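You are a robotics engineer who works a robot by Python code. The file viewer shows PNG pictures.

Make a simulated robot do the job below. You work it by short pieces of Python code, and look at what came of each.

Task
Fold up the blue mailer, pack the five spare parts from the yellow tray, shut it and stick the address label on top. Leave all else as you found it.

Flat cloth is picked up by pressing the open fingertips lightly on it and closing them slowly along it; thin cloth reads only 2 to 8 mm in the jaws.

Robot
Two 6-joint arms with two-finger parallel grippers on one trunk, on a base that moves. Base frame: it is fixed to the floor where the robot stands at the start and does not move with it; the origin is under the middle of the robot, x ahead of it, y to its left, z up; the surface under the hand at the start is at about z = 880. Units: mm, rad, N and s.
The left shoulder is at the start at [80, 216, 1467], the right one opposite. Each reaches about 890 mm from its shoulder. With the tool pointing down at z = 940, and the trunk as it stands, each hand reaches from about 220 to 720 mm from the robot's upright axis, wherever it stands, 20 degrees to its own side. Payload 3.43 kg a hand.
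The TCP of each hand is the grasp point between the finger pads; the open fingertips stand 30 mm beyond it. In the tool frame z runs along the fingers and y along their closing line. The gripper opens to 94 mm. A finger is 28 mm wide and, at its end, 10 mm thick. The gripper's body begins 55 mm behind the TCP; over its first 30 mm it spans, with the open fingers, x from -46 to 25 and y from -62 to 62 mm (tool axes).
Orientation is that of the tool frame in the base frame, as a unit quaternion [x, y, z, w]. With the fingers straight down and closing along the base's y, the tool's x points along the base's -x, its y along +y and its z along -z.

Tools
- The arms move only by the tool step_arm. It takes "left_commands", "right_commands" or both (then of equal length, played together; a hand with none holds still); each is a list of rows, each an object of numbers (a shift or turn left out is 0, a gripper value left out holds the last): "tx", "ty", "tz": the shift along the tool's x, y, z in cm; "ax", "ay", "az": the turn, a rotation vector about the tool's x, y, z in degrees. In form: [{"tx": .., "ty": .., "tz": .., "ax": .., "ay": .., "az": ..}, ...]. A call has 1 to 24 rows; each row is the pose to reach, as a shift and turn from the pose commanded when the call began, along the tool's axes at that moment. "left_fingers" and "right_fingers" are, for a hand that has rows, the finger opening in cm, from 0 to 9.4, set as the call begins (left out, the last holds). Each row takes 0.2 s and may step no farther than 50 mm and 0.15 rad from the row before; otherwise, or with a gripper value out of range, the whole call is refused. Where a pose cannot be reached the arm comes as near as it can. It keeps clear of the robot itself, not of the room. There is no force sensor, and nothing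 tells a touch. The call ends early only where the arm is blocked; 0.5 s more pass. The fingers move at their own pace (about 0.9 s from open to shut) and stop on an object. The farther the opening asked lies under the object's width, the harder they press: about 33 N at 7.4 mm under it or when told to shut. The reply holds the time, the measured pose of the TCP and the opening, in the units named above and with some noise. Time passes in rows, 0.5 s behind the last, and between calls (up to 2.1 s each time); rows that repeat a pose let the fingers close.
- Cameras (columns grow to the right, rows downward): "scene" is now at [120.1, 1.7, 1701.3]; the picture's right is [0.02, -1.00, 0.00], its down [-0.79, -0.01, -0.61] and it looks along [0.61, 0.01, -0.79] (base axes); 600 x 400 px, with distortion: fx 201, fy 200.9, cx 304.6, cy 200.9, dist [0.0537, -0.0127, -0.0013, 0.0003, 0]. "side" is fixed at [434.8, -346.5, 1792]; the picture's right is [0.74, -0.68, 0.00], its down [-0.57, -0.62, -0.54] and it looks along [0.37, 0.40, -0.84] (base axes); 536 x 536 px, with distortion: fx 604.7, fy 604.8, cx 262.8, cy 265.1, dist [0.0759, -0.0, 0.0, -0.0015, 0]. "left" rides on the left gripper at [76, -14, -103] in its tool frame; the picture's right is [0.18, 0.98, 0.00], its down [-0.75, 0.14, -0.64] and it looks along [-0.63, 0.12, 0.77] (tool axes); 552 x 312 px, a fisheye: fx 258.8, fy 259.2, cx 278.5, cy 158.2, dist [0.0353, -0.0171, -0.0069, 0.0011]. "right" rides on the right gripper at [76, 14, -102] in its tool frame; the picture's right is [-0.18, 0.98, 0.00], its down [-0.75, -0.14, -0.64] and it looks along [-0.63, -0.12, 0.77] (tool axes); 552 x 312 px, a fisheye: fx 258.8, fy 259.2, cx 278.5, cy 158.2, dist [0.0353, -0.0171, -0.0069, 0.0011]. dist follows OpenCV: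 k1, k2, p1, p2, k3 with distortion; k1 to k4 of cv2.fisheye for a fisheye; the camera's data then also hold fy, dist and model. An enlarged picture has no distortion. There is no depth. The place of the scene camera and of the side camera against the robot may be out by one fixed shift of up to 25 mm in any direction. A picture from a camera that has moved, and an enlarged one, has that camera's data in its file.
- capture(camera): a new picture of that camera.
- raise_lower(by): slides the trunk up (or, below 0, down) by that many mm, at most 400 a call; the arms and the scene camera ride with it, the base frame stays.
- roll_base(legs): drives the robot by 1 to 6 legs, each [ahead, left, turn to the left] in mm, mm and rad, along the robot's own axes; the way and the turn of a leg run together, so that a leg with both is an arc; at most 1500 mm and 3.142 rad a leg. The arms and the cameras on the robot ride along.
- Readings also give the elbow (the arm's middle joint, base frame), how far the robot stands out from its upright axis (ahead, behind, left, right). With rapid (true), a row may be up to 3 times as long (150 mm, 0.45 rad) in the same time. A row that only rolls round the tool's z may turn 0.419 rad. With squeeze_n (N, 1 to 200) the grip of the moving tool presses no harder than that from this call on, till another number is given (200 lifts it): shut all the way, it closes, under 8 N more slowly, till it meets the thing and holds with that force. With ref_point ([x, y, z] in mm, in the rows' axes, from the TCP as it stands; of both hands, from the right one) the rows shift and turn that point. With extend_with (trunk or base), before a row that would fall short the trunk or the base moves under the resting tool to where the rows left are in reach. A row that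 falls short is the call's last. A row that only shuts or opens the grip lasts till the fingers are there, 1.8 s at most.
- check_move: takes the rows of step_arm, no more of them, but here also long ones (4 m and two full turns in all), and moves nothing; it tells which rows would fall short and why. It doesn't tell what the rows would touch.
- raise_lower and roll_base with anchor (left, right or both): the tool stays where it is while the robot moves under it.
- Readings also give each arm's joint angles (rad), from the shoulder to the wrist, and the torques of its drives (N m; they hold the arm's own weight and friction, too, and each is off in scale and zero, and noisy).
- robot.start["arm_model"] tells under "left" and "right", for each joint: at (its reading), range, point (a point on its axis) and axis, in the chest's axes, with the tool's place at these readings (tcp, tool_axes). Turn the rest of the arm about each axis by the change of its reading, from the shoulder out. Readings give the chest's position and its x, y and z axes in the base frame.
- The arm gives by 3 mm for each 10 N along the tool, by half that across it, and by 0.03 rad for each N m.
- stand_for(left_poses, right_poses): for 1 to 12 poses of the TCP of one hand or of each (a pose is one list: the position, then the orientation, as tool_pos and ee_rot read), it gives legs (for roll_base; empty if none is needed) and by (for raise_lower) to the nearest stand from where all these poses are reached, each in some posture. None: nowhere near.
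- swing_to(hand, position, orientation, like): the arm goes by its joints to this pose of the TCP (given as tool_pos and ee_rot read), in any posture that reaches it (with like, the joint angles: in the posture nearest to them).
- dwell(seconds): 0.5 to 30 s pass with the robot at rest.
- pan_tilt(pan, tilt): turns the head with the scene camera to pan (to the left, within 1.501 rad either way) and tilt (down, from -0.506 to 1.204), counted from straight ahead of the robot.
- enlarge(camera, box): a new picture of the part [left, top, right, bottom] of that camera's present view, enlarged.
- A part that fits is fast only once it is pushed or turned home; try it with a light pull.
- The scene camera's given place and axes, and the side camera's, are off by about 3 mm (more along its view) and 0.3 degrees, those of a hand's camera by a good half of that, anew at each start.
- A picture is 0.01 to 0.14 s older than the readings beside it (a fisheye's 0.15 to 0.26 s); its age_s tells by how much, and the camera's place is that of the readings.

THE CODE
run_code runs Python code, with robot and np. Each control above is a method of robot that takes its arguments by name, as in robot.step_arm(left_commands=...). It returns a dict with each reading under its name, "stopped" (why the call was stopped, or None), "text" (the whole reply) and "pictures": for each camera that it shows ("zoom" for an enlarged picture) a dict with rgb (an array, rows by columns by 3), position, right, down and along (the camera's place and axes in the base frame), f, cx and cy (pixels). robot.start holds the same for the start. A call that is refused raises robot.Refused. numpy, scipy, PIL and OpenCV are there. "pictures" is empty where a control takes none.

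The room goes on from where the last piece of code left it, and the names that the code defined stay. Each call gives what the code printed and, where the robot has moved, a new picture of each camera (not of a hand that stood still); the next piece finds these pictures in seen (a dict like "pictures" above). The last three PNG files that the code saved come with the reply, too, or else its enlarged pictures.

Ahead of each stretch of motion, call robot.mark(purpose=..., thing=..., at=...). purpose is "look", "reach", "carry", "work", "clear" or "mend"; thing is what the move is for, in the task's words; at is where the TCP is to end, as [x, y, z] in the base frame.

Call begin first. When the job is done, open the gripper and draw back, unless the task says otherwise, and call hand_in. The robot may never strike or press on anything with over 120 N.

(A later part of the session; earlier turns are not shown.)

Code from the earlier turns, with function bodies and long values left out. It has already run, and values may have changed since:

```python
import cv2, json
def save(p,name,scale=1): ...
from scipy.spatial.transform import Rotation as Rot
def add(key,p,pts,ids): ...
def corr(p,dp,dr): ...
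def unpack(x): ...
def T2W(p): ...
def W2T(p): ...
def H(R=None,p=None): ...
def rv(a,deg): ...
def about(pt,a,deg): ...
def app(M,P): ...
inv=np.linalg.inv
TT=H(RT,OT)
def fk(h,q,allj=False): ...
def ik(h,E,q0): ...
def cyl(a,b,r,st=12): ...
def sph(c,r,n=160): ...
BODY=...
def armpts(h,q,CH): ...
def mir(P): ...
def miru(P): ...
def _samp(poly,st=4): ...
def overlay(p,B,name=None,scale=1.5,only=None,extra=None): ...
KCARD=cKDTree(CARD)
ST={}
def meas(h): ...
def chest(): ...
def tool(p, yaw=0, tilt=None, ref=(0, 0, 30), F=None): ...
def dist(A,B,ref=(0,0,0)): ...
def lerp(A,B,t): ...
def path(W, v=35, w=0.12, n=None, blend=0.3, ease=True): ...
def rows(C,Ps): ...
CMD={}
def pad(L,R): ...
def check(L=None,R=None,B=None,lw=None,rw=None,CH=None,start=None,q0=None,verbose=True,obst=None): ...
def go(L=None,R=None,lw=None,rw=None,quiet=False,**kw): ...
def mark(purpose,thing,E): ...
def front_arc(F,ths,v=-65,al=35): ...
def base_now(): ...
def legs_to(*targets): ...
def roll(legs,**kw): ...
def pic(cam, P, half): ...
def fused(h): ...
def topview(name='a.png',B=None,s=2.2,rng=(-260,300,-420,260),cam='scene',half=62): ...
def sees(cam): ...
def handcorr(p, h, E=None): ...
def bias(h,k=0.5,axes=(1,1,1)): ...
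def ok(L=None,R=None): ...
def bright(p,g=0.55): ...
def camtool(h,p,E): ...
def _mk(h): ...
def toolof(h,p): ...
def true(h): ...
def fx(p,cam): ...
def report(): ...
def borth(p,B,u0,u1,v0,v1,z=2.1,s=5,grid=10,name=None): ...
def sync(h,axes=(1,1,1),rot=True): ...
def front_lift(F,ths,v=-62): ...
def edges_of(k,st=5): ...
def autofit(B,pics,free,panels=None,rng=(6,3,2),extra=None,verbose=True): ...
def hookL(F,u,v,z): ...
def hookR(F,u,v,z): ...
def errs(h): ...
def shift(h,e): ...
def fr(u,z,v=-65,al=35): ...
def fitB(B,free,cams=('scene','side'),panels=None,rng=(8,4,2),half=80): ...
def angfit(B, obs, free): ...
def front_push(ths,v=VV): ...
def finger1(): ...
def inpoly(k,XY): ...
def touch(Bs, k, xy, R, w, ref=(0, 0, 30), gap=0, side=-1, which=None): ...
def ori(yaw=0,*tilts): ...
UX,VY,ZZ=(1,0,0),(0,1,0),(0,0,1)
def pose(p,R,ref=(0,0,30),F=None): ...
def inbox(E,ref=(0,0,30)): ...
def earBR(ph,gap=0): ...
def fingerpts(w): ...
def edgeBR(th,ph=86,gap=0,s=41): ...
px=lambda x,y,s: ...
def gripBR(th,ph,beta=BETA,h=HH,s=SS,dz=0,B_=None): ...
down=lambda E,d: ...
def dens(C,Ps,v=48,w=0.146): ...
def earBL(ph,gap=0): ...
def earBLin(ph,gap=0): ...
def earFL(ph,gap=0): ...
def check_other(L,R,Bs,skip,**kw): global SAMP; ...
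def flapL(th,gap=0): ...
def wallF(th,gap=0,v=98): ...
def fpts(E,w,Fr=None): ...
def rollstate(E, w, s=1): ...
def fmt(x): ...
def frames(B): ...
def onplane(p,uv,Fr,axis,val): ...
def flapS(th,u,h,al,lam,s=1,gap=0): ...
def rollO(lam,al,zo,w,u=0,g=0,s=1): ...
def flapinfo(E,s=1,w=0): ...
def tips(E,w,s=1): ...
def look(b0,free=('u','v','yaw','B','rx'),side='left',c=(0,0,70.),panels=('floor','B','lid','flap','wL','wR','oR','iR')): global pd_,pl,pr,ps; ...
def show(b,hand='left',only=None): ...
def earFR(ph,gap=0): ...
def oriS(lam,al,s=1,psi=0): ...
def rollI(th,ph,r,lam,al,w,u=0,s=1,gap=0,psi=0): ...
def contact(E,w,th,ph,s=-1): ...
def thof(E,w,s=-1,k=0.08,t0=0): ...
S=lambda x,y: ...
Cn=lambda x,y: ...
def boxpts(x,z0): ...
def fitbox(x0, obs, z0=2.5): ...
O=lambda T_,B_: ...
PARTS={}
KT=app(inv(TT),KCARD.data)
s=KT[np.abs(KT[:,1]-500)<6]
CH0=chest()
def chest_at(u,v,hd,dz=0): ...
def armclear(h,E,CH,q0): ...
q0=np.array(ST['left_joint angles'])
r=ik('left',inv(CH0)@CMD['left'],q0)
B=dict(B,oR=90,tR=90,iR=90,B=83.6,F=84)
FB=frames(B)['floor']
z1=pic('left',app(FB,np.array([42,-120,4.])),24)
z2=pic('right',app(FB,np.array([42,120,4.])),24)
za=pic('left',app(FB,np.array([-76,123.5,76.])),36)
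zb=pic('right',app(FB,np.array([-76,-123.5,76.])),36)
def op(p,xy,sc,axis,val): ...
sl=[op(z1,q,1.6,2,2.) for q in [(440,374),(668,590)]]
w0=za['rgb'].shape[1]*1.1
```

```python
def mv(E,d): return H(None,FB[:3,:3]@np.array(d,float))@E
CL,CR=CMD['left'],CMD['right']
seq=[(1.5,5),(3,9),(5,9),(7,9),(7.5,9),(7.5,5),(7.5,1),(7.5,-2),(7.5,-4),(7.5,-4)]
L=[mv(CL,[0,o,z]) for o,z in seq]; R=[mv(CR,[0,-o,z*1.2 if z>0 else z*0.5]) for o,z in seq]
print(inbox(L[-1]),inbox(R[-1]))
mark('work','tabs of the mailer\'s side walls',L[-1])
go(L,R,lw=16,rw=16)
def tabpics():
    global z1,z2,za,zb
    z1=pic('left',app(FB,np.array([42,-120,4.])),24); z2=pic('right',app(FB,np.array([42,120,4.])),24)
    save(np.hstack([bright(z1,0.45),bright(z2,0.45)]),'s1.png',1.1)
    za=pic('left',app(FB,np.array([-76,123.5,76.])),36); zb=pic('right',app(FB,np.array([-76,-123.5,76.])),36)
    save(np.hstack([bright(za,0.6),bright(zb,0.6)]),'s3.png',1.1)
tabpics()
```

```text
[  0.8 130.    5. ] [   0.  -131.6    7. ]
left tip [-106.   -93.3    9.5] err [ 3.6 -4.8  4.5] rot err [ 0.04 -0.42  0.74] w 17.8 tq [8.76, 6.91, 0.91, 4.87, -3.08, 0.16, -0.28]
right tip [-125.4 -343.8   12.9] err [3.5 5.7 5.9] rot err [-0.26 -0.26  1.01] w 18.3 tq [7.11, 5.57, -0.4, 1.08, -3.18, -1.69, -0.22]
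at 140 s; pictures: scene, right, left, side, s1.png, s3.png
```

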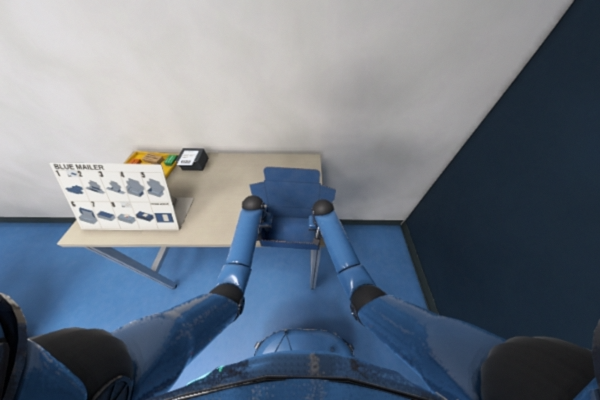

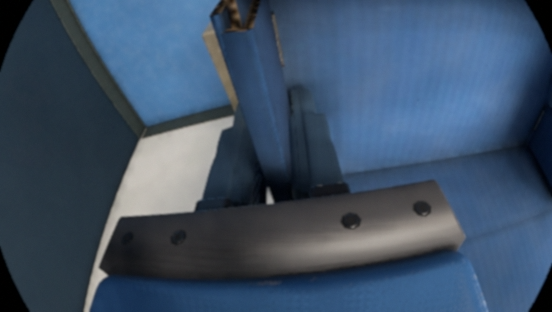

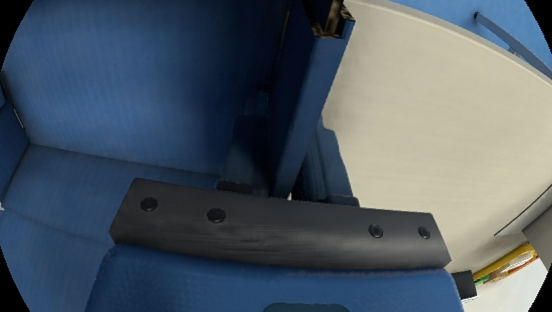

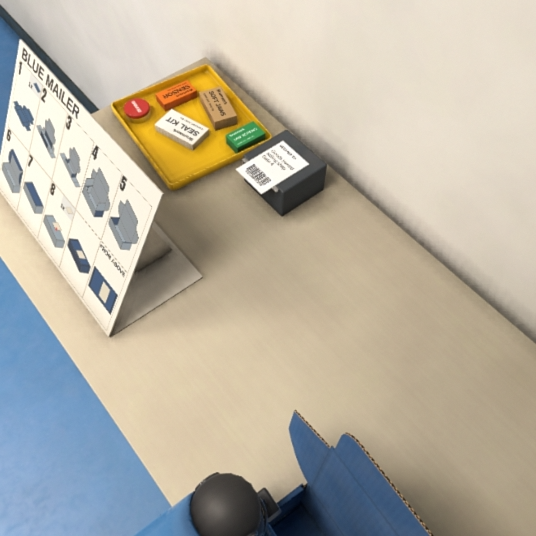

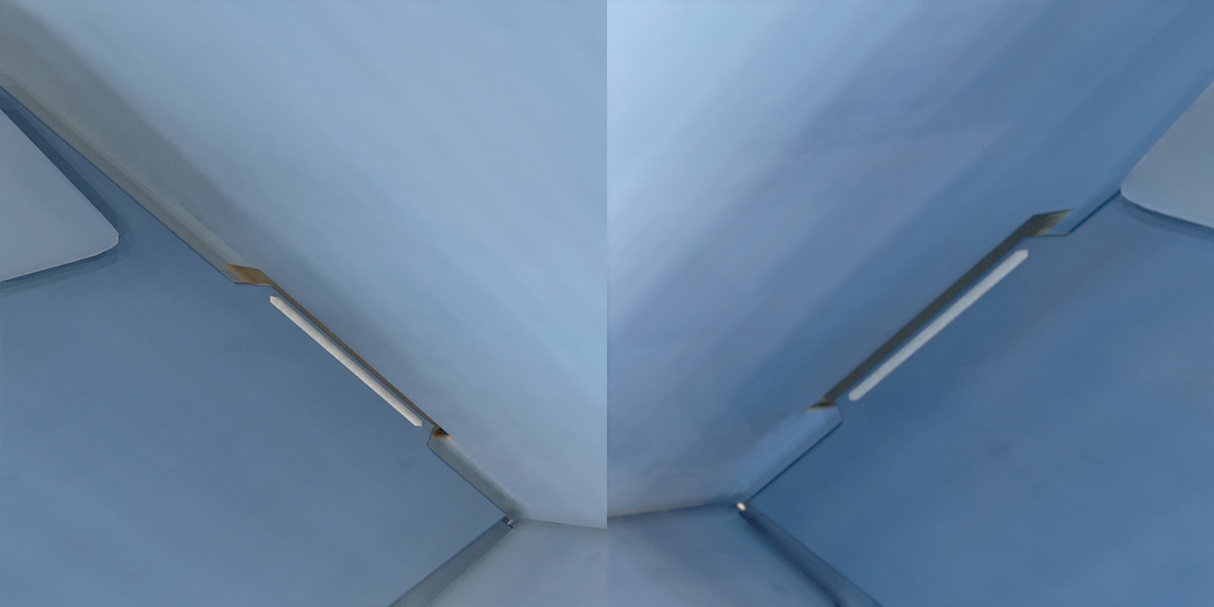

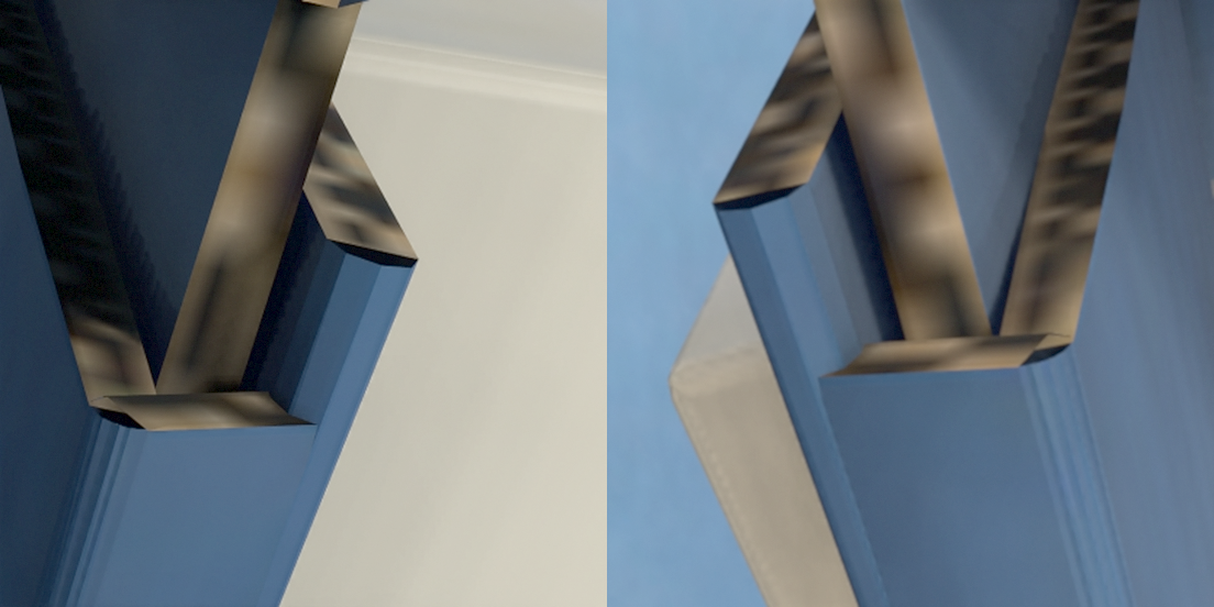

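```python
CL,CR=CMD['left'],CMD['right']; print(inbox(CL),inbox(CR),errs('left').mean(0),errs('right').mean(0))
P=lambda u,v,z,a: pose([u,v,z],ori(0,(VY,-a)))
L=path([CL,P(1,125.2,9.5,8)],n=3)+path([P(1,125.2,9.5,8),P(8,125.2,18,27)],n=5)+path([P(8,125.2,18,27),P(8,126.6,14,27)],n=2)+path([P(8,126.6,14,27),P(8,126.6,1.5,27)],n=4)
R=path([CR,P(0,-123.8,12,8)],n=3)+[P(0,-123.8,12,8)]+path([P(0,-123.8,12,8),P(0,-123.8,2,8)],n=2); R+=[R[-1]]*(len(L)-len(R))
print(ok(L,R))
Bq=dict(B,tL=65,iL=115,tR=68,iR=112)
for E in (P(8,125.2,18,27),P(8,125.2,14,27)):
    X=app(inv(FB)@E,BODY['left']); X=X[np.abs(X[:,1]-123.5)<6]
    for lo,hi in((-80,80),(-100,-80),(-200,-100)):
        m=(X[:,0]>lo)&(X[:,0]<hi); j=np.argmin(np.where(m,X[:,2],1e9)); print((lo,hi),np.round(X[j],1),end=' ')
    print()
check(L[:8],R[:8],Bq,lw=16,rw=13)
```

```text
[  0.8 130.    5. ] [   0.  -131.6    7. ] [ 2.333 -5.02   3.343] [3.21  6.089 5.323]
True
(-80, 80) [-52.9 125.2  82.4] (-100, -80) [-95.6 121.3 126.9] (-200, -100) [-126.2  121.7   84.9] 
(-80, 80) [-52.9 125.2  78.4] (-100, -80) [-95.6 121.3 122.9] (-200, -100) [-126.2  121.7   80.9] 
n=8 left -dq -0.09@6; left body-box 4.28@7 tL; left body-z 82.39@7; left fing-box 0.25@0 tL; left jointmargin 0.48@2 j5; left tip-z 4.32@0; right -dq -0.02@4; right body-box 4.63@7 tR; right body-z 82.69@5; right fing-box 0.44@1 iR; right jointmargin 0.47@2 j5; right tip-z 0.05@5
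at 140 s; pictures: scene, side
```

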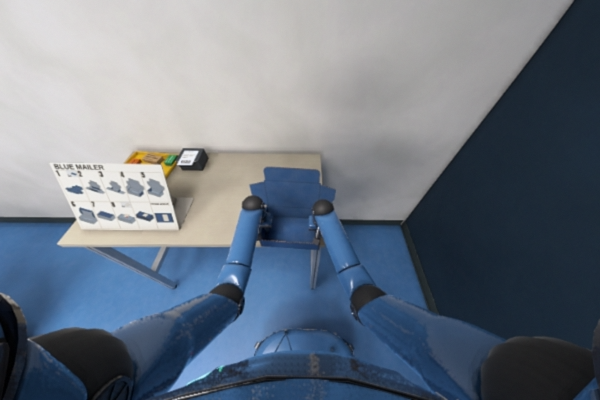

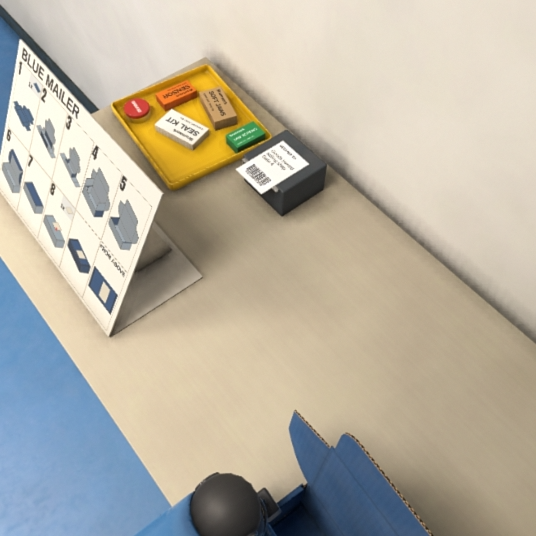

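```python
mark('work','tabs of the mailer\'s left wall',L[-1])
go(L,R,rw=0)
print(TXT[:60], [l for l in TXT.split('\n') if 'click' in l.lower()])
z2=pic('right',app(FB,np.array([42,120,4.])),24); z3=pic('side',app(FB,np.array([42,120,2.])),22)
save(np.hstack([bright(z2,0.45),cv2.resize(bright(z3,0.45),(552,552))]),'s1.png',1.1)
pl=fx(sees('left'),'left'); save(dict(pl,rgb=bright(pl,0.6)),'s3.png',2)
```

```text
left tip [-101.3  -93.9   12.6] err [ 1.4 -1.4 11.1] rot err [0.05 0.41 1.07] w 16.2 tq [2.73, 2.53, 0.68, 0.45, -0.61, 0.54, -0.29]
right tip [-126.7 -339.8   11.4] err [1.6 1.9 9.4] rot err [-0.19 -0.14  1.1 ] w 12.8 tq [0.22, 3.44, 0.01, -1.63, -0.25, -1.67, 0.0]
clock: 143.3
left_tool_pos: [510.5, -224.7, 917.9]
left_ee_r []
at 143 s; pictures: scene, right, left, side, s1.png, s3.png
```

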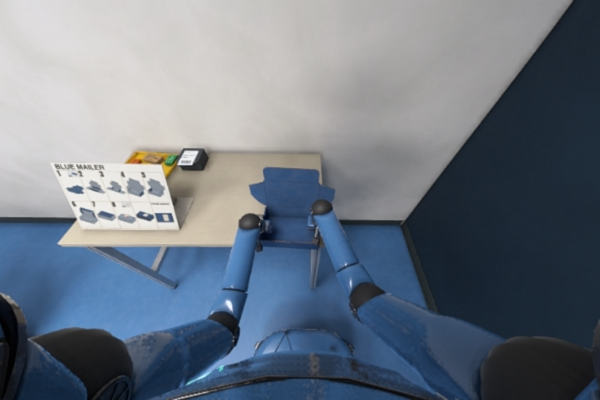

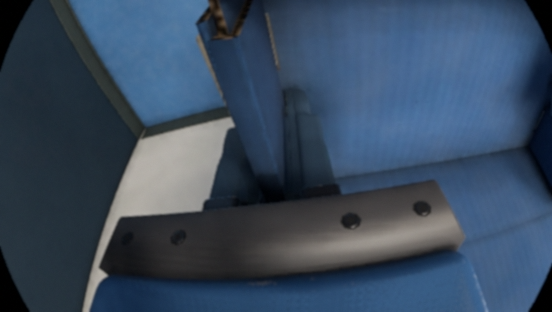

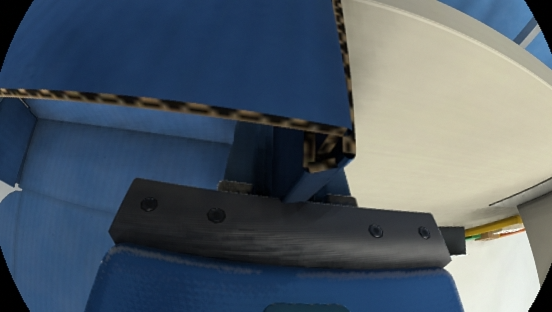

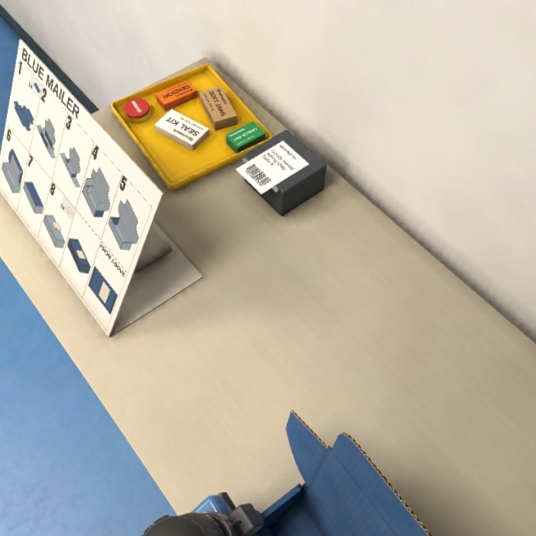

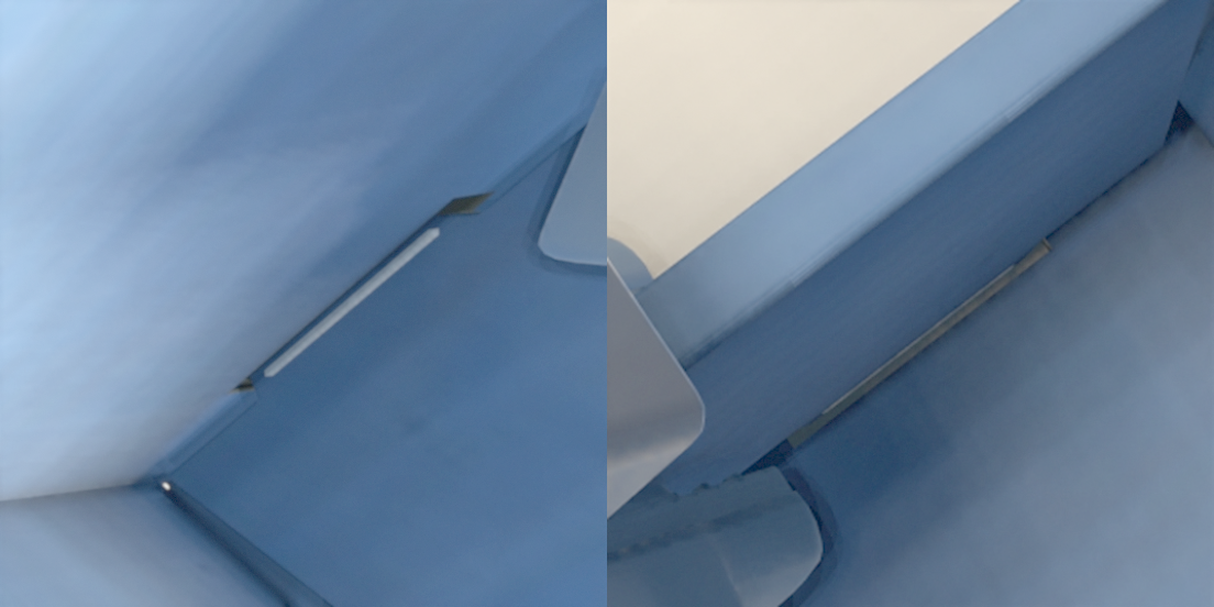

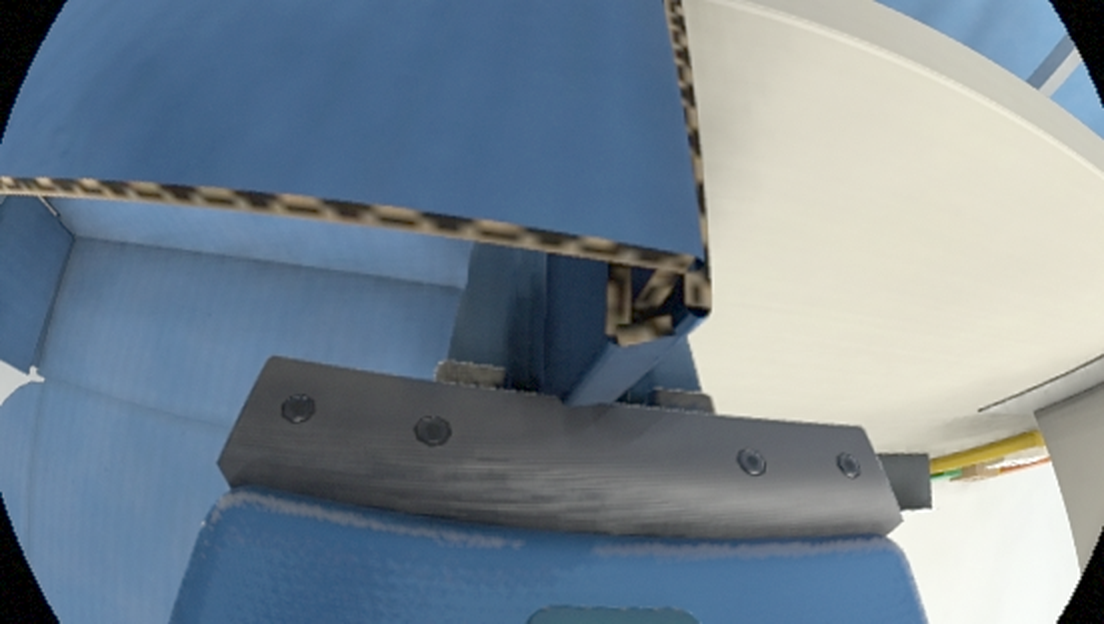

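```python
def tabL(name='s1.png'):
    global z2,z3,za
    z2=pic('right',app(FB,np.array([42,120,4.])),14); za=pic('left',app(FB,np.array([-76,123.5,76.])),30)
    save(np.hstack([bright(z2,0.45),bright(za,0.6)]),name,1.1)
tabL('s2.png')
C=CMD['left']; E=mv(C,[0,0,-7])
mark('work','tabs of the mailer\'s left wall',E)
go(path([C,E],n=3))
print([l for l in TXT.split('\n') if 'click' in l.lower()])
tabL()
```

```text
left tip [-101.7  -94.5   11.6] err [ 1.  -2.  17.1] rot err [0.12 0.72 1.02] w 16.1 tq [2.83, -1.28, 0.5, -3.79, -0.85, 0.0, -0.23]
right tip [-126.3 -339.8   11.1] err [2.  1.8 9.1] rot err [-0.08 -0.15  1.04] w 12.8 tq [-0.07, 3.38, -0.08, -0.18, -0.51, -1.81, -0.07]
[]
at 144 s; pictures: scene, side, s2.png, s1.png
```

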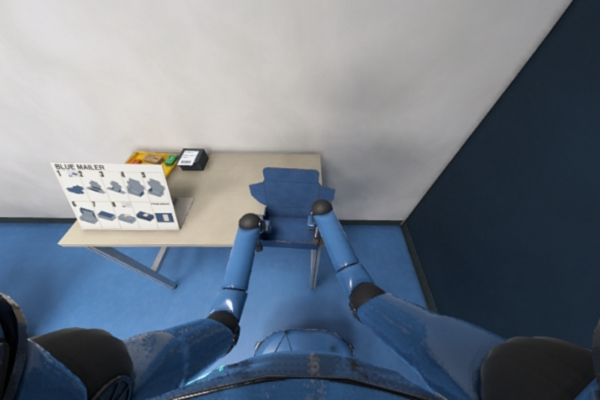

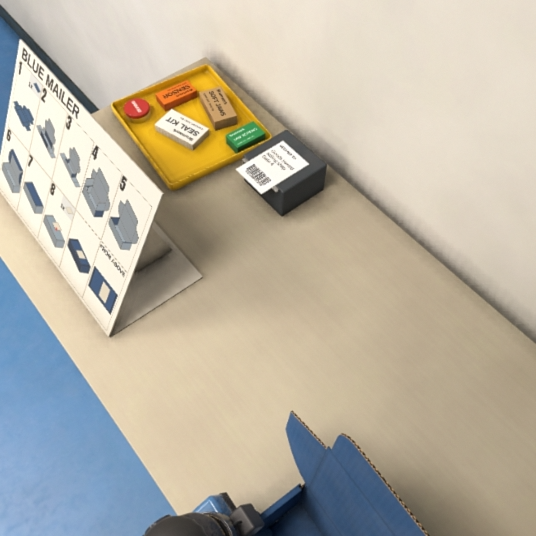

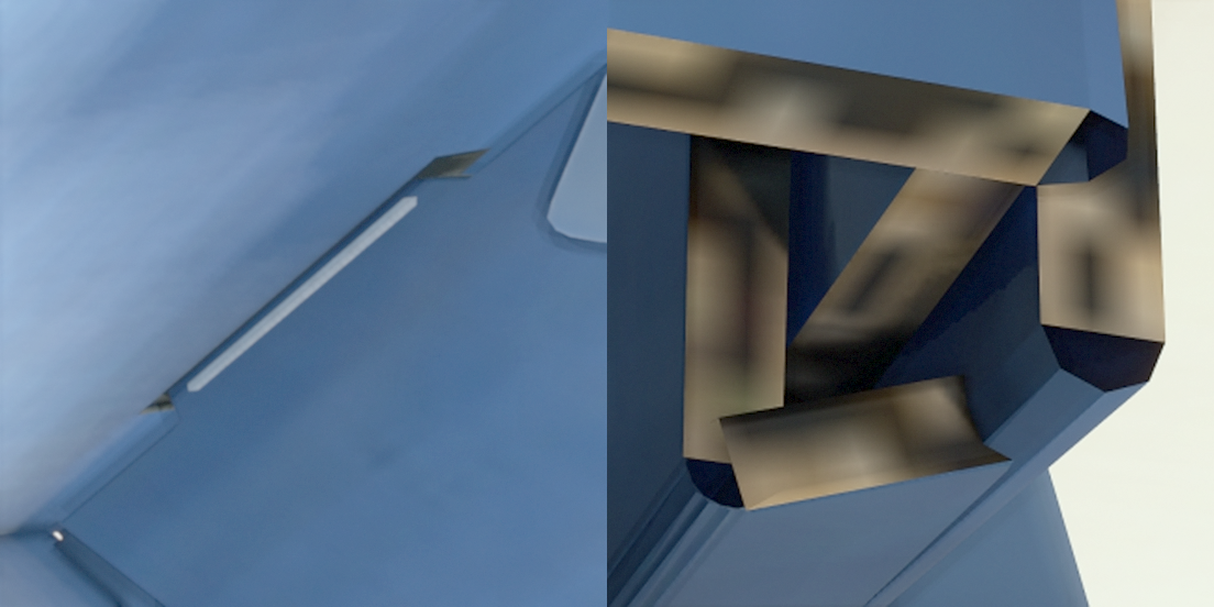

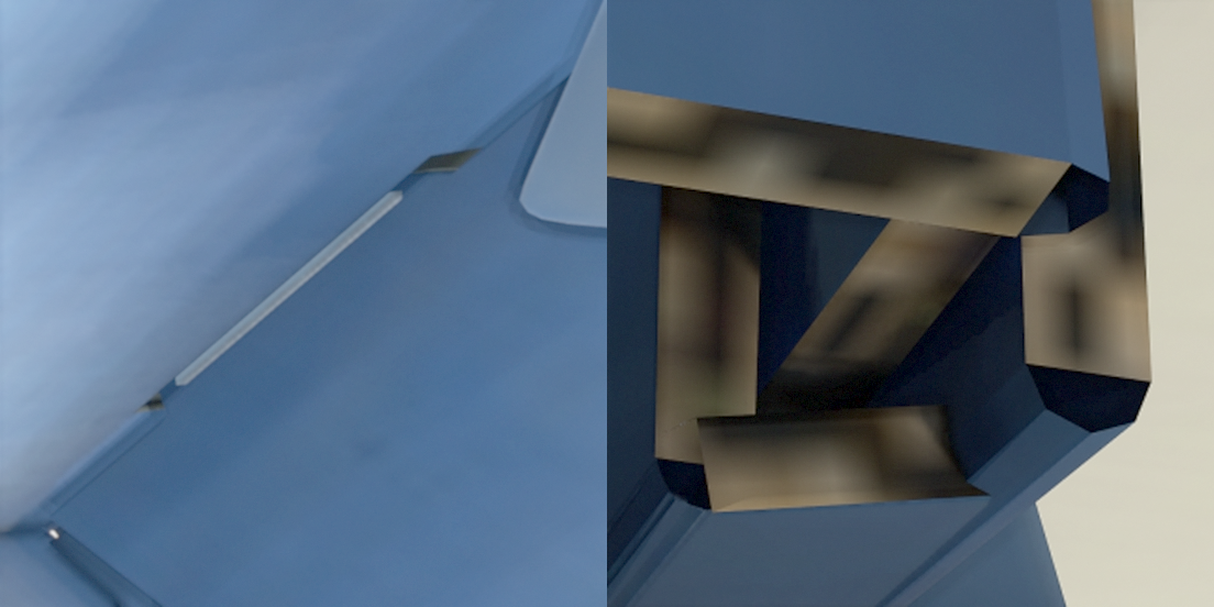

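```python
C=CMD['left']; E=P(9,124,19,26)
mark('work','tabs of the mailer\'s left wall',E)
go(path([C,E],n=4),lw=24)
tabL()
z3=pic('side',app(FB,np.array([42,120,2.])),22); save(bright(z3,0.45),'s2.png',1.3)
```

```text
left tip [-100.8  -94.8   21.3] err [1.1 0.3 2.3] rot err [-0.04 -0.48  1.17] w 24.2 tq [0.64, 8.68, 0.52, 8.0, 0.03, 0.86, -0.3]
right tip [-126.1 -340.9   12. ] err [ 2.2  0.8 10. ] rot err [-0.39 -0.04  1.11] w 12.8 tq [-0.07, 6.28, -0.01, -0.97, -0.14, -0.15, -0.06]
at 146 s; pictures: scene, left, side, s1.png, s2.png
```

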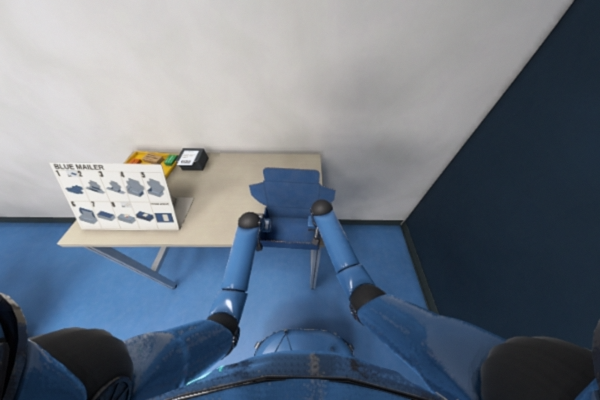

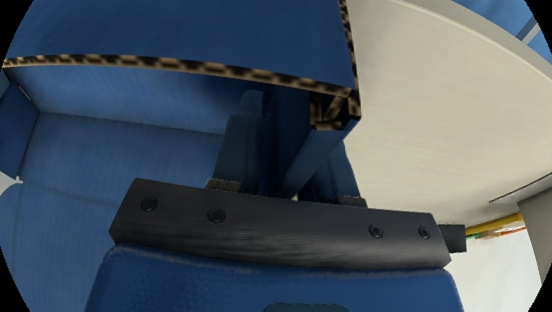

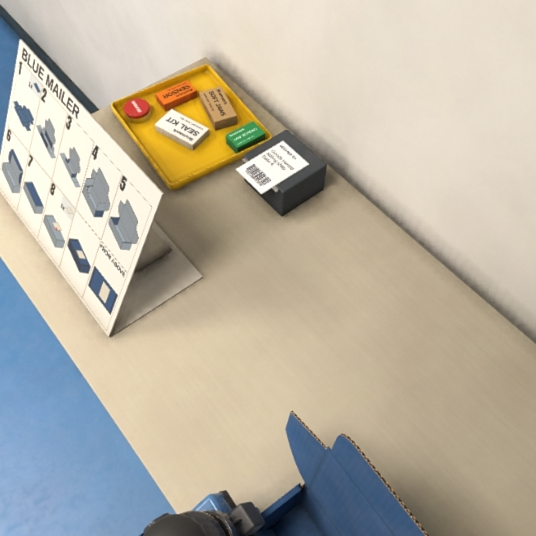

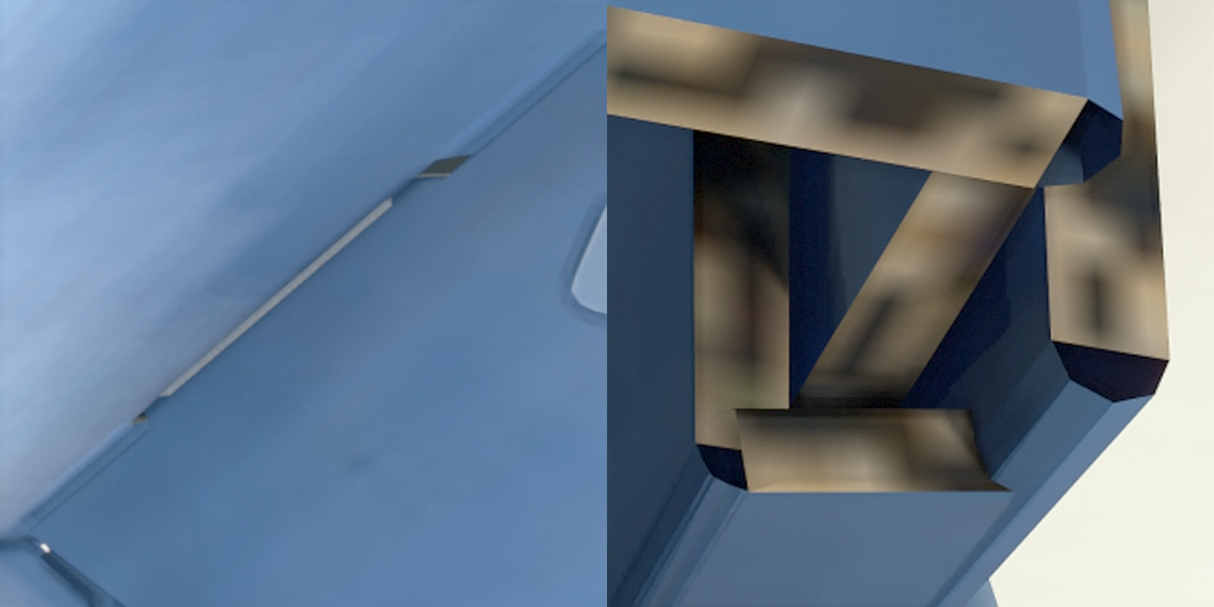

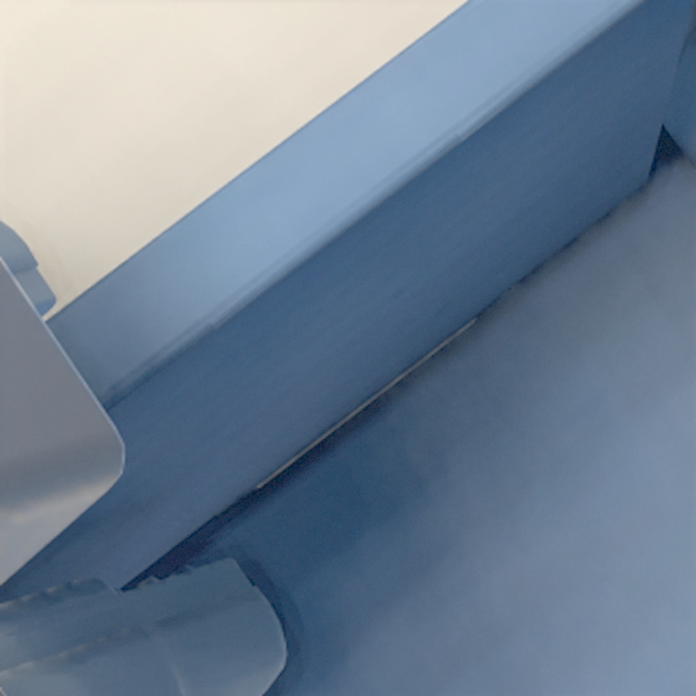

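```python
CL=CMD['left']; EL=P(0,123.4,19,11)
mark('reach','left side wall of the mailer',EL)
go(path([CL,EL],n=3),quiet=True)
CR=CMD['right']
L=[EL]*3+path([EL,mv(EL,[0,0,-9])],n=3)
R=path([CR,P(1,-125,10.5,8)],n=3)+[P(1,-125,10.5,8)]*2+path([P(1,-125,10.5,8),P(12,-125.2,18,27)],n=5)+path([P(12,-125.2,18,27),P(12,-126.6,13,27)],n=2)+path([P(12,-126.6,13,27),P(12,-126.6,-5.5,27)],n=5)
L+=[L[-1]]*(len(R)-len(L))
print(ok(L,R))
mark('work','tabs of the mailer\'s right wall',R[-1])
go(L,R,lw=0,rw=16)
def tabR(name='s1.png'):
    global z1,zb
    z1=pic('left',app(FB,np.array([42,-120,4.])),14); zb=pic('right',app(FB,np.array([-76,-123.5,76.])),30)
    save(np.hstack([bright(z1,0.45),bright(zb,0.6)]),name,1.1)
tabR(); tabL('s2.png')
```

```text
True
left tip [-106.4  -97.1   19.1] err [ 4.5 -2.   9.1] rot err [-0.18 -0.62  0.93] w 13.1 tq [2.51, 1.86, 0.64, 1.38, -1.0, -1.27, -0.26]
right tip [-116.4 -342.3   10.1] err [ 0.2  3.  15.6] rot err [-0.06  1.2   1.09] w 16.0 tq [1.1, -0.01, -0.09, -4.35, -0.01, -0.56, -0.08]
at 150 s; pictures: scene, right, left, side, s1.png, s2.png
```

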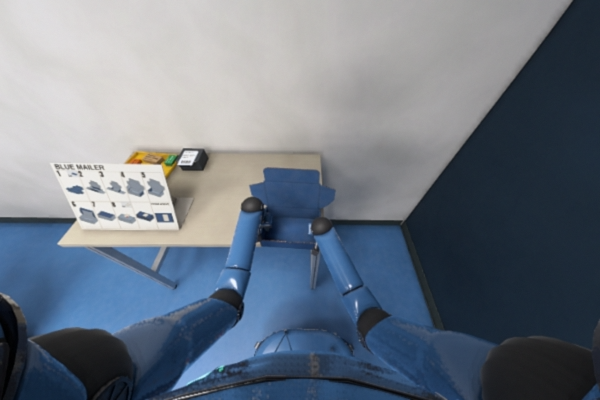

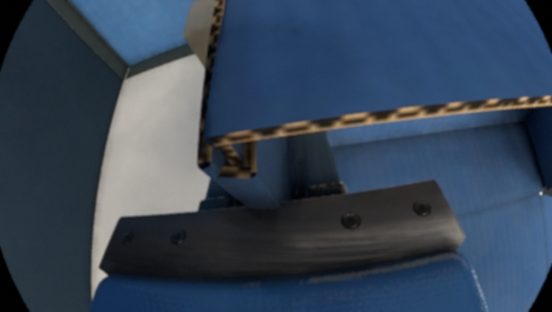

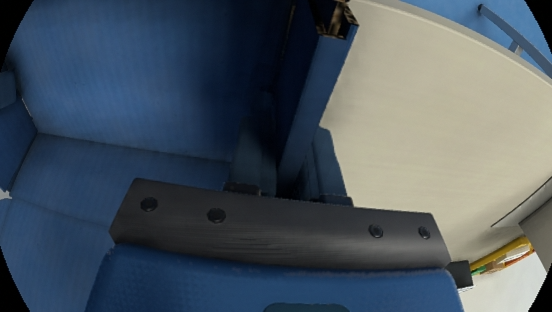

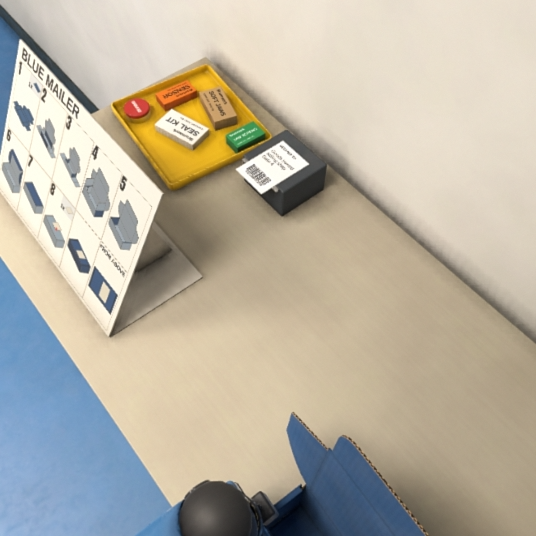

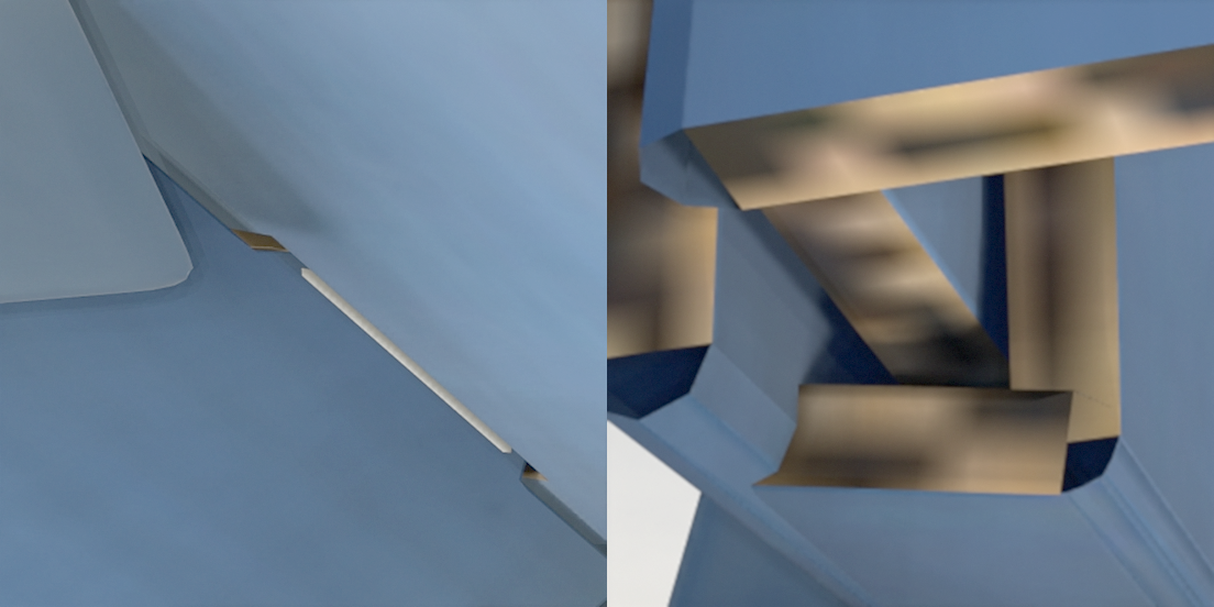

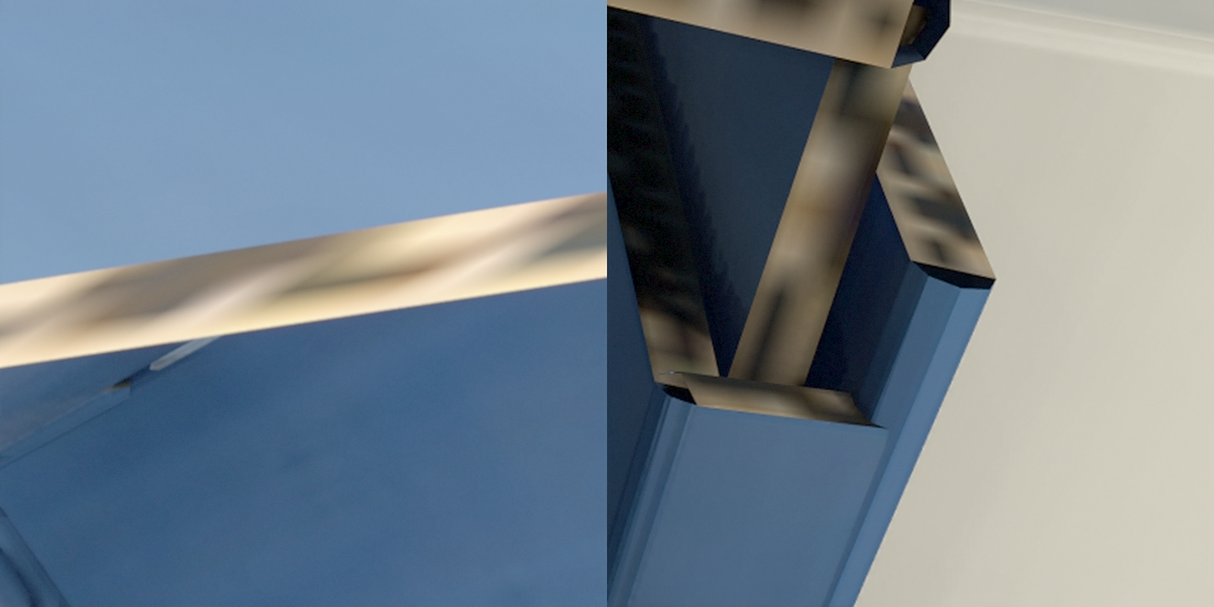

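```python
B=dict(B,tL=80,iL=100,tR=80,iR=100)
# grip: box floor frame in the left tool frame (unloaded)
pl=fx(sees('left'),'left'); ps=pic('scene',app(FB,np.array([0,0,50.])),60); pd_=pic('side',app(FB,np.array([20,110,70.])),90)
b=autofit(dict(B,B=85),[ps,pd_,pl],['u','v','yaw','B','F'],panels=['floor','B','F','lid','flap','wL','wR','oL','oR'],rng=(6,3,2))
overlay(dict(ps,rgb=bright(ps,0.75)),b,'s1.png',1.6)
B=dict(B,**{k:round(b[k],2) for k in('u','v','yaw','B','F')}); FB=frames(B)['floor']
GL=inv(lerp(fused('left'),true('left'),0.5))@FB; print(inbox(FB@inv(GL)))
def boxat(u,v,z,yaw=0): return TT@H(Rot.from_euler('z',yaw,degrees=True).as_matrix(),[u,v,z])
def iktest(h,E,CH,q0=None):
    q,err,mg=ik(h,inv(CH)@E,np.array(ST[h+'_joint angles']) if q0 is None else q0)
    el=app(inv(CH),armpts(h,q,CH)); 
    return np.round(q,2),round(float(err),2),np.round(mg,2)
u0,v0=-683,-281
for x,y,z in [(385,30,25),(400,30,20),(420,30,20),(370,-150,-70),(390,-140,-70),(400,-120,-60)]:
    E=boxat(u0+x,v0+y,z)@inv(GL); print((x,y,z),iktest('left',E,chest()))
    print('   ',robot.check_move(left_commands=rows(CMD['left'],[E]))['text'][:200])
```

```text
{'u': (-117.85, 0.6), 'v': (-219.33, 0.2), 'yaw': (-3.36, 0.1), 'B': (84.6, 0.2), 'F': (83.26, 0.5)} n 149 med 0.64
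[  3.5 122.6  18.9]
(385, 30, 25) (array([-0.23, -0.24,  0.  ,  2.08, -0.04, -1.64,  0.23]), 0.0, array([1.64, 0.91, 0.49, 2.82, 0.36, 2.77]))
    every row is in reach
(400, 30, 20) (array([-0.22, -0.2 ,  0.  ,  2.03, -0.04, -1.63,  0.22]), 0.0, array([1.65, 0.95, 0.54, 2.82, 0.38, 2.78]))
    every row is in reach
(420, 30, 20) (array([-0.2 , -0.15,  0.  ,  1.98, -0.04, -1.64,  0.2 ]), 0.0, array([1.67, 1.  , 0.59, 2.82, 0.37, 2.8 ]))
    every row is in reach
(370, -150, -70) (array([-0.78, -0.03,  0.  ,  1.58, -0.14, -1.41,  0.8 ]), 0.0, array([1.09, 1.12, 0.99, 2.72, 0.6 , 2.2 ]))
    left hand would fall short: row 1 (row 1: the arm would meet the other arm; short by 3.0 mm and 0.0 rad; no clear posture reaches the last pose from here; it does with the base 100.0 mm ahead and 0.0 
(390, -140, -70) (array([-0.72, -0.01,  0.  ,  1.56, -0.13, -1.4 ,  0.74]), 0.02, array([1.15, 1.14, 1.01, 2.73, 0.61, 2.26]))
    every row is in reach
(400, -120, -60) (array([-0.65, -0.03,  0.  ,  1.61, -0.12, -1.42,  0.67]), 0.0, array([1.21, 1.12, 0.96, 2.74, 0.59, 2.33]))
    every row is in reach
at 150 s; pictures: scene, side, s1.png
```

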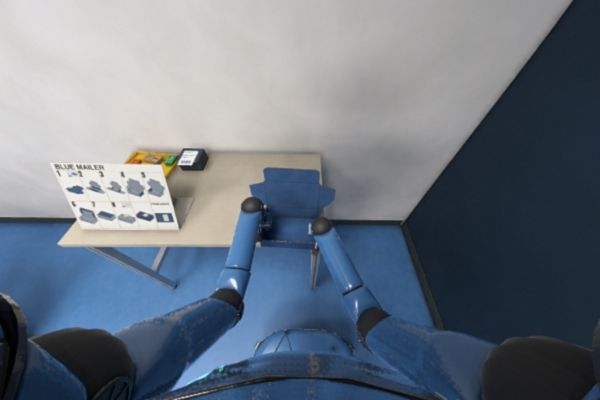

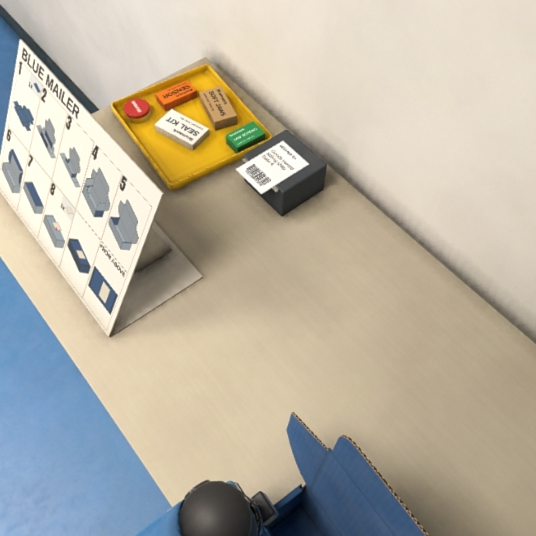

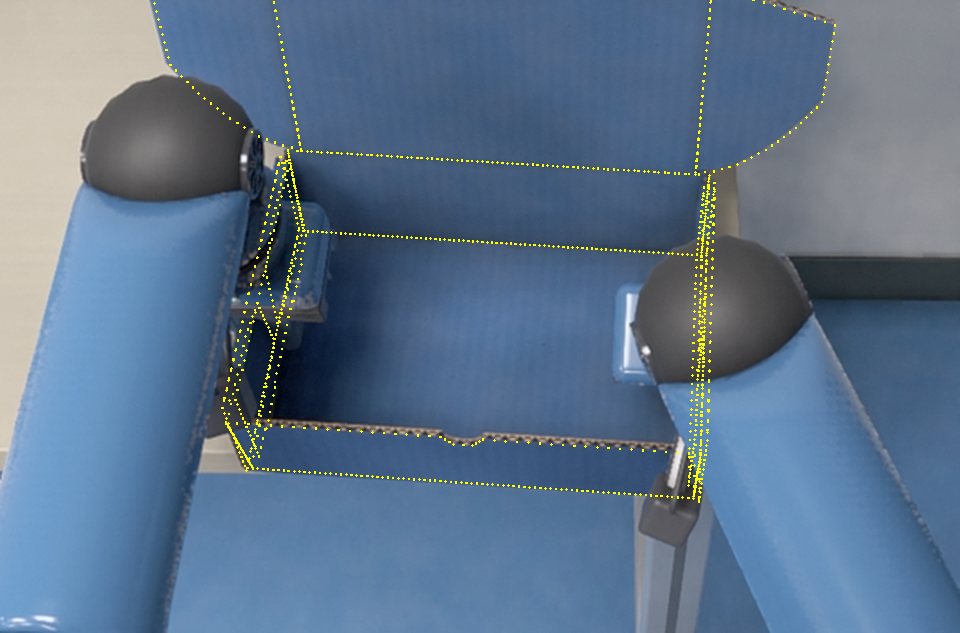

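```python
def chk2(EL,ER,n=1):
    a={}
    if EL is not None: a['left_commands']=rows(CMD['left'],EL if isinstance(EL,list) else [EL])
    if ER is not None: a['right_commands']=rows(CMD['right'],ER if isinstance(ER,list) else [ER])
    t=robot.check_move(**a)['text']; return 'ok' if 'every row' in t else t[:230]
for x,y,z in [(375,-140,-70),(400,-120,-70)]:
    Fb=boxat(u0+x,v0+y,z); EL=Fb@inv(GL)
    for v in (-70,-30,-15,0,15):
        for al in (0,12):
            up=pose([5,min(v,-70),125],ori(0,(VY,-max(al,8))),F=Fb); up2=pose([5,v,100],ori(0,(VY,-al)),F=Fb); ER=pose([5,v,5],ori(0,(VY,-al)),F=Fb)
            print((x,y,z),v,al,chk2([EL]*3,[up,up2,ER]),iktest('right',up2,chest())[2].min())
```

```text
(375, -140, -70) -70 0 ok 0.18
(375, -140, -70) -70 12 ok 0.43
(375, -140, -70) -30 0 ok 0.18
(375, -140, -70) -30 12 ok 0.42
(375, -140, -70) -15 0 ok 0.18
(375, -140, -70) -15 12 ok 0.42
(375, -140, -70) 0 0 ok 0.18
(375, -140, -70) 0 12 ok 0.41
(375, -140, -70) 15 0 ok 0.18
(375, -140, -70) 15 12 ok 0.41
(400, -120, -70) -70 0 ok 0.18
(400, -120, -70) -70 12 ok 0.42
(400, -120, -70) -30 0 ok 0.18
(400, -120, -70) -30 12 ok 0.41
(400, -120, -70) -15 0 ok 0.19
(400, -120, -70) -15 12 ok 0.4
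(400, -120, -70) 0 0 ok 0.19
(400, -120, -70) 0 12 ok 0.4
(400, -120, -70) 15 0 ok 0.19
(400, -120, -70) 15 12 ok 0.4
at 150 s; pictures: scene, side
```

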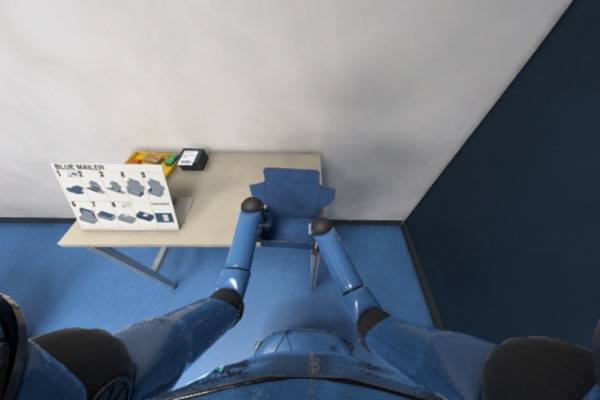

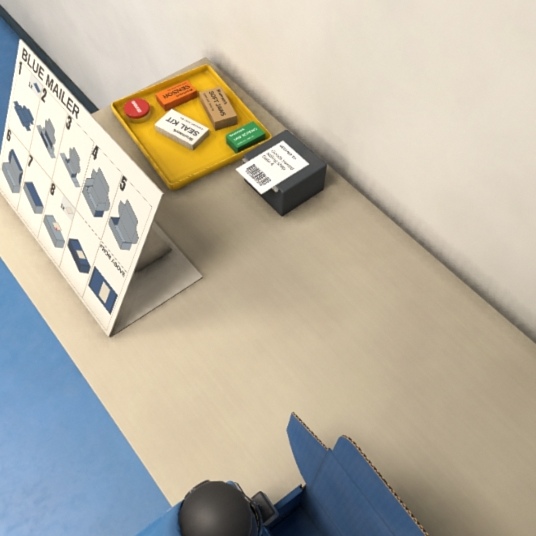

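```python
for k in PARTS: PARTS[k]=np.array(PARTS[k])
PK={'JAW SCREWS':(338,507,-2.3),'SOFT JAWS':(346,611,74.5-180),'SENSOR':(300,702,-5.5),'SEAL KIT':(251,610,106.3-180),'GREASE':(204,708,-20)}
for st in [(-70,1164,0),(-100,1164,0),(-70,1190,0),(-40,1180,0),(-60,1180,-10)]:
    CH=chest_at(*st); out=[]
    for k,(u,v,yw) in PK.items():
        o=[]
        for z in (8,70):
            E=tool([u,v,z],yw); q,err,mg,c=armclear('right',E,CH,np.array([0.9,0.3,0,1.2,0,-1.5,0.]))
            o.append((int(c),round(float(mg.min()),2)) if err<1 else 'X')
        out.append((k[:6],o))
    print(st,out)
```

```text
(-70, 1164, 0) [('JAW SC', [(69, 0.53), (65, 0.32)]), ('SOFT J', [(84, 0.37), (83, 0.18)]), ('SENSOR', [(114, 0.27), (108, 0.08)]), ('SEAL K', [(70, 0.29), (62, 0.11)]), ('GREASE', [(81, 0.25), (73, 0.06)])]
(-100, 1164, 0) [('JAW SC', [(71, 0.61), (61, 0.37)]), ('SOFT J', [(70, 0.4), (70, 0.21)]), ('SENSOR', [(103, 0.29), (97, 0.1)]), ('SEAL K', [(56, 0.31), (49, 0.12)]), ('GREASE', [(73, 0.25), (65, 0.06)])]
(-70, 1190, 0) [('JAW SC', [(90, 0.62), (80, 0.38)]), ('SOFT J', [(96, 0.4), (95, 0.2)]), ('SENSOR', [(123, 0.28), (118, 0.09)]), ('SEAL K', [(75, 0.32), (69, 0.13)]), ('GREASE', [(86, 0.25), (79, 0.06)])]
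(-40, 1180, 0) [('JAW SC', [(86, 0.52), (83, 0.31)]), ('SOFT J', [(106, 0.35), (105, 0.16)]), ('SENSOR', [(132, 0.27), (126, 0.07)]), ('SEAL K', [(86, 0.29), (79, 0.1)]), ('GREASE', [(91, 0.26), (85, 0.06)])]
(-60, 1180, -10) [('JAW SC', [(76, 0.62), (65, 0.38)]), ('SOFT J', [(73, 0.41), (73, 0.21)]), ('SENSOR', [(105, 0.29), (100, 0.1)]), ('SEAL K', [(58, 0.32), (51, 0.13)]), ('GREASE', [(75, 0.26), (67, 0.06)])]
at 150 s; pictures: none, as the robot has not moved
```

```python
CR=CMD['right']; U=P(12,-123.6,17,27); U2=U@H(None,[0,0,-55]); U3=P(-30,-122,104,25)
R=path([CR,U],n=3)+path([U,U2,U3],v=30)
print(ok(None,R)); check(None,R[3:],B,rw=26,start={'left':CMD['left'],'right':U})
mark('clear','right side wall of the mailer',R[-1])
go(None,R,rw=28)
z1=pic('left',app(FB,np.array([42,-120,4.])),14); z2=pic('right',app(FB,np.array([42,120,4.])),12)
save(np.hstack([bright(z1,0.45),bright(z2,0.5)]),'s1.png',1.1)
z3=pic('right',app(FB,np.array([-42,-120,3.])),22); z4=pic('left',app(FB,np.array([-42,120,3.])),30)
save(np.hstack([bright(z3,0.5),bright(z4,0.5)]),'s2.png',1.1)
```

```text
True
n=5 left -dq -0.02@0; left body-box 11.09@4 tL; left body-z 88.67@4; left fing-box 0.14@0 eBL; left jointmargin 0.52@0 j5; left tip-z 7.33@4; right -dq -0.1@1; right body-box 15.63@0 iR; right body-z 93.38@0; right fing-box 7.44@1 oR; right jointmargin 0.43@4 j5; right tip-z 22.64@0
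left tip [-108.8  -96.1   18.9] err [ 2.1 -1.   8.9] rot err [-0.38 -0.67  0.99] w 13.1 tq [1.74, 3.1, 0.83, 0.72, -0.73, -0.26, -0.28]
right tip [-155.9 -339.7  105.5] err [-1.  -0.4  1.5] rot err [-0.31  0.19  1.  ] w 28.0 tq [-0.16, 11.75, -0.48, 6.55, -0.44, 0.34, 0.0]
at 153 s; pictures: scene, right, side, s1.png, s2.png
```

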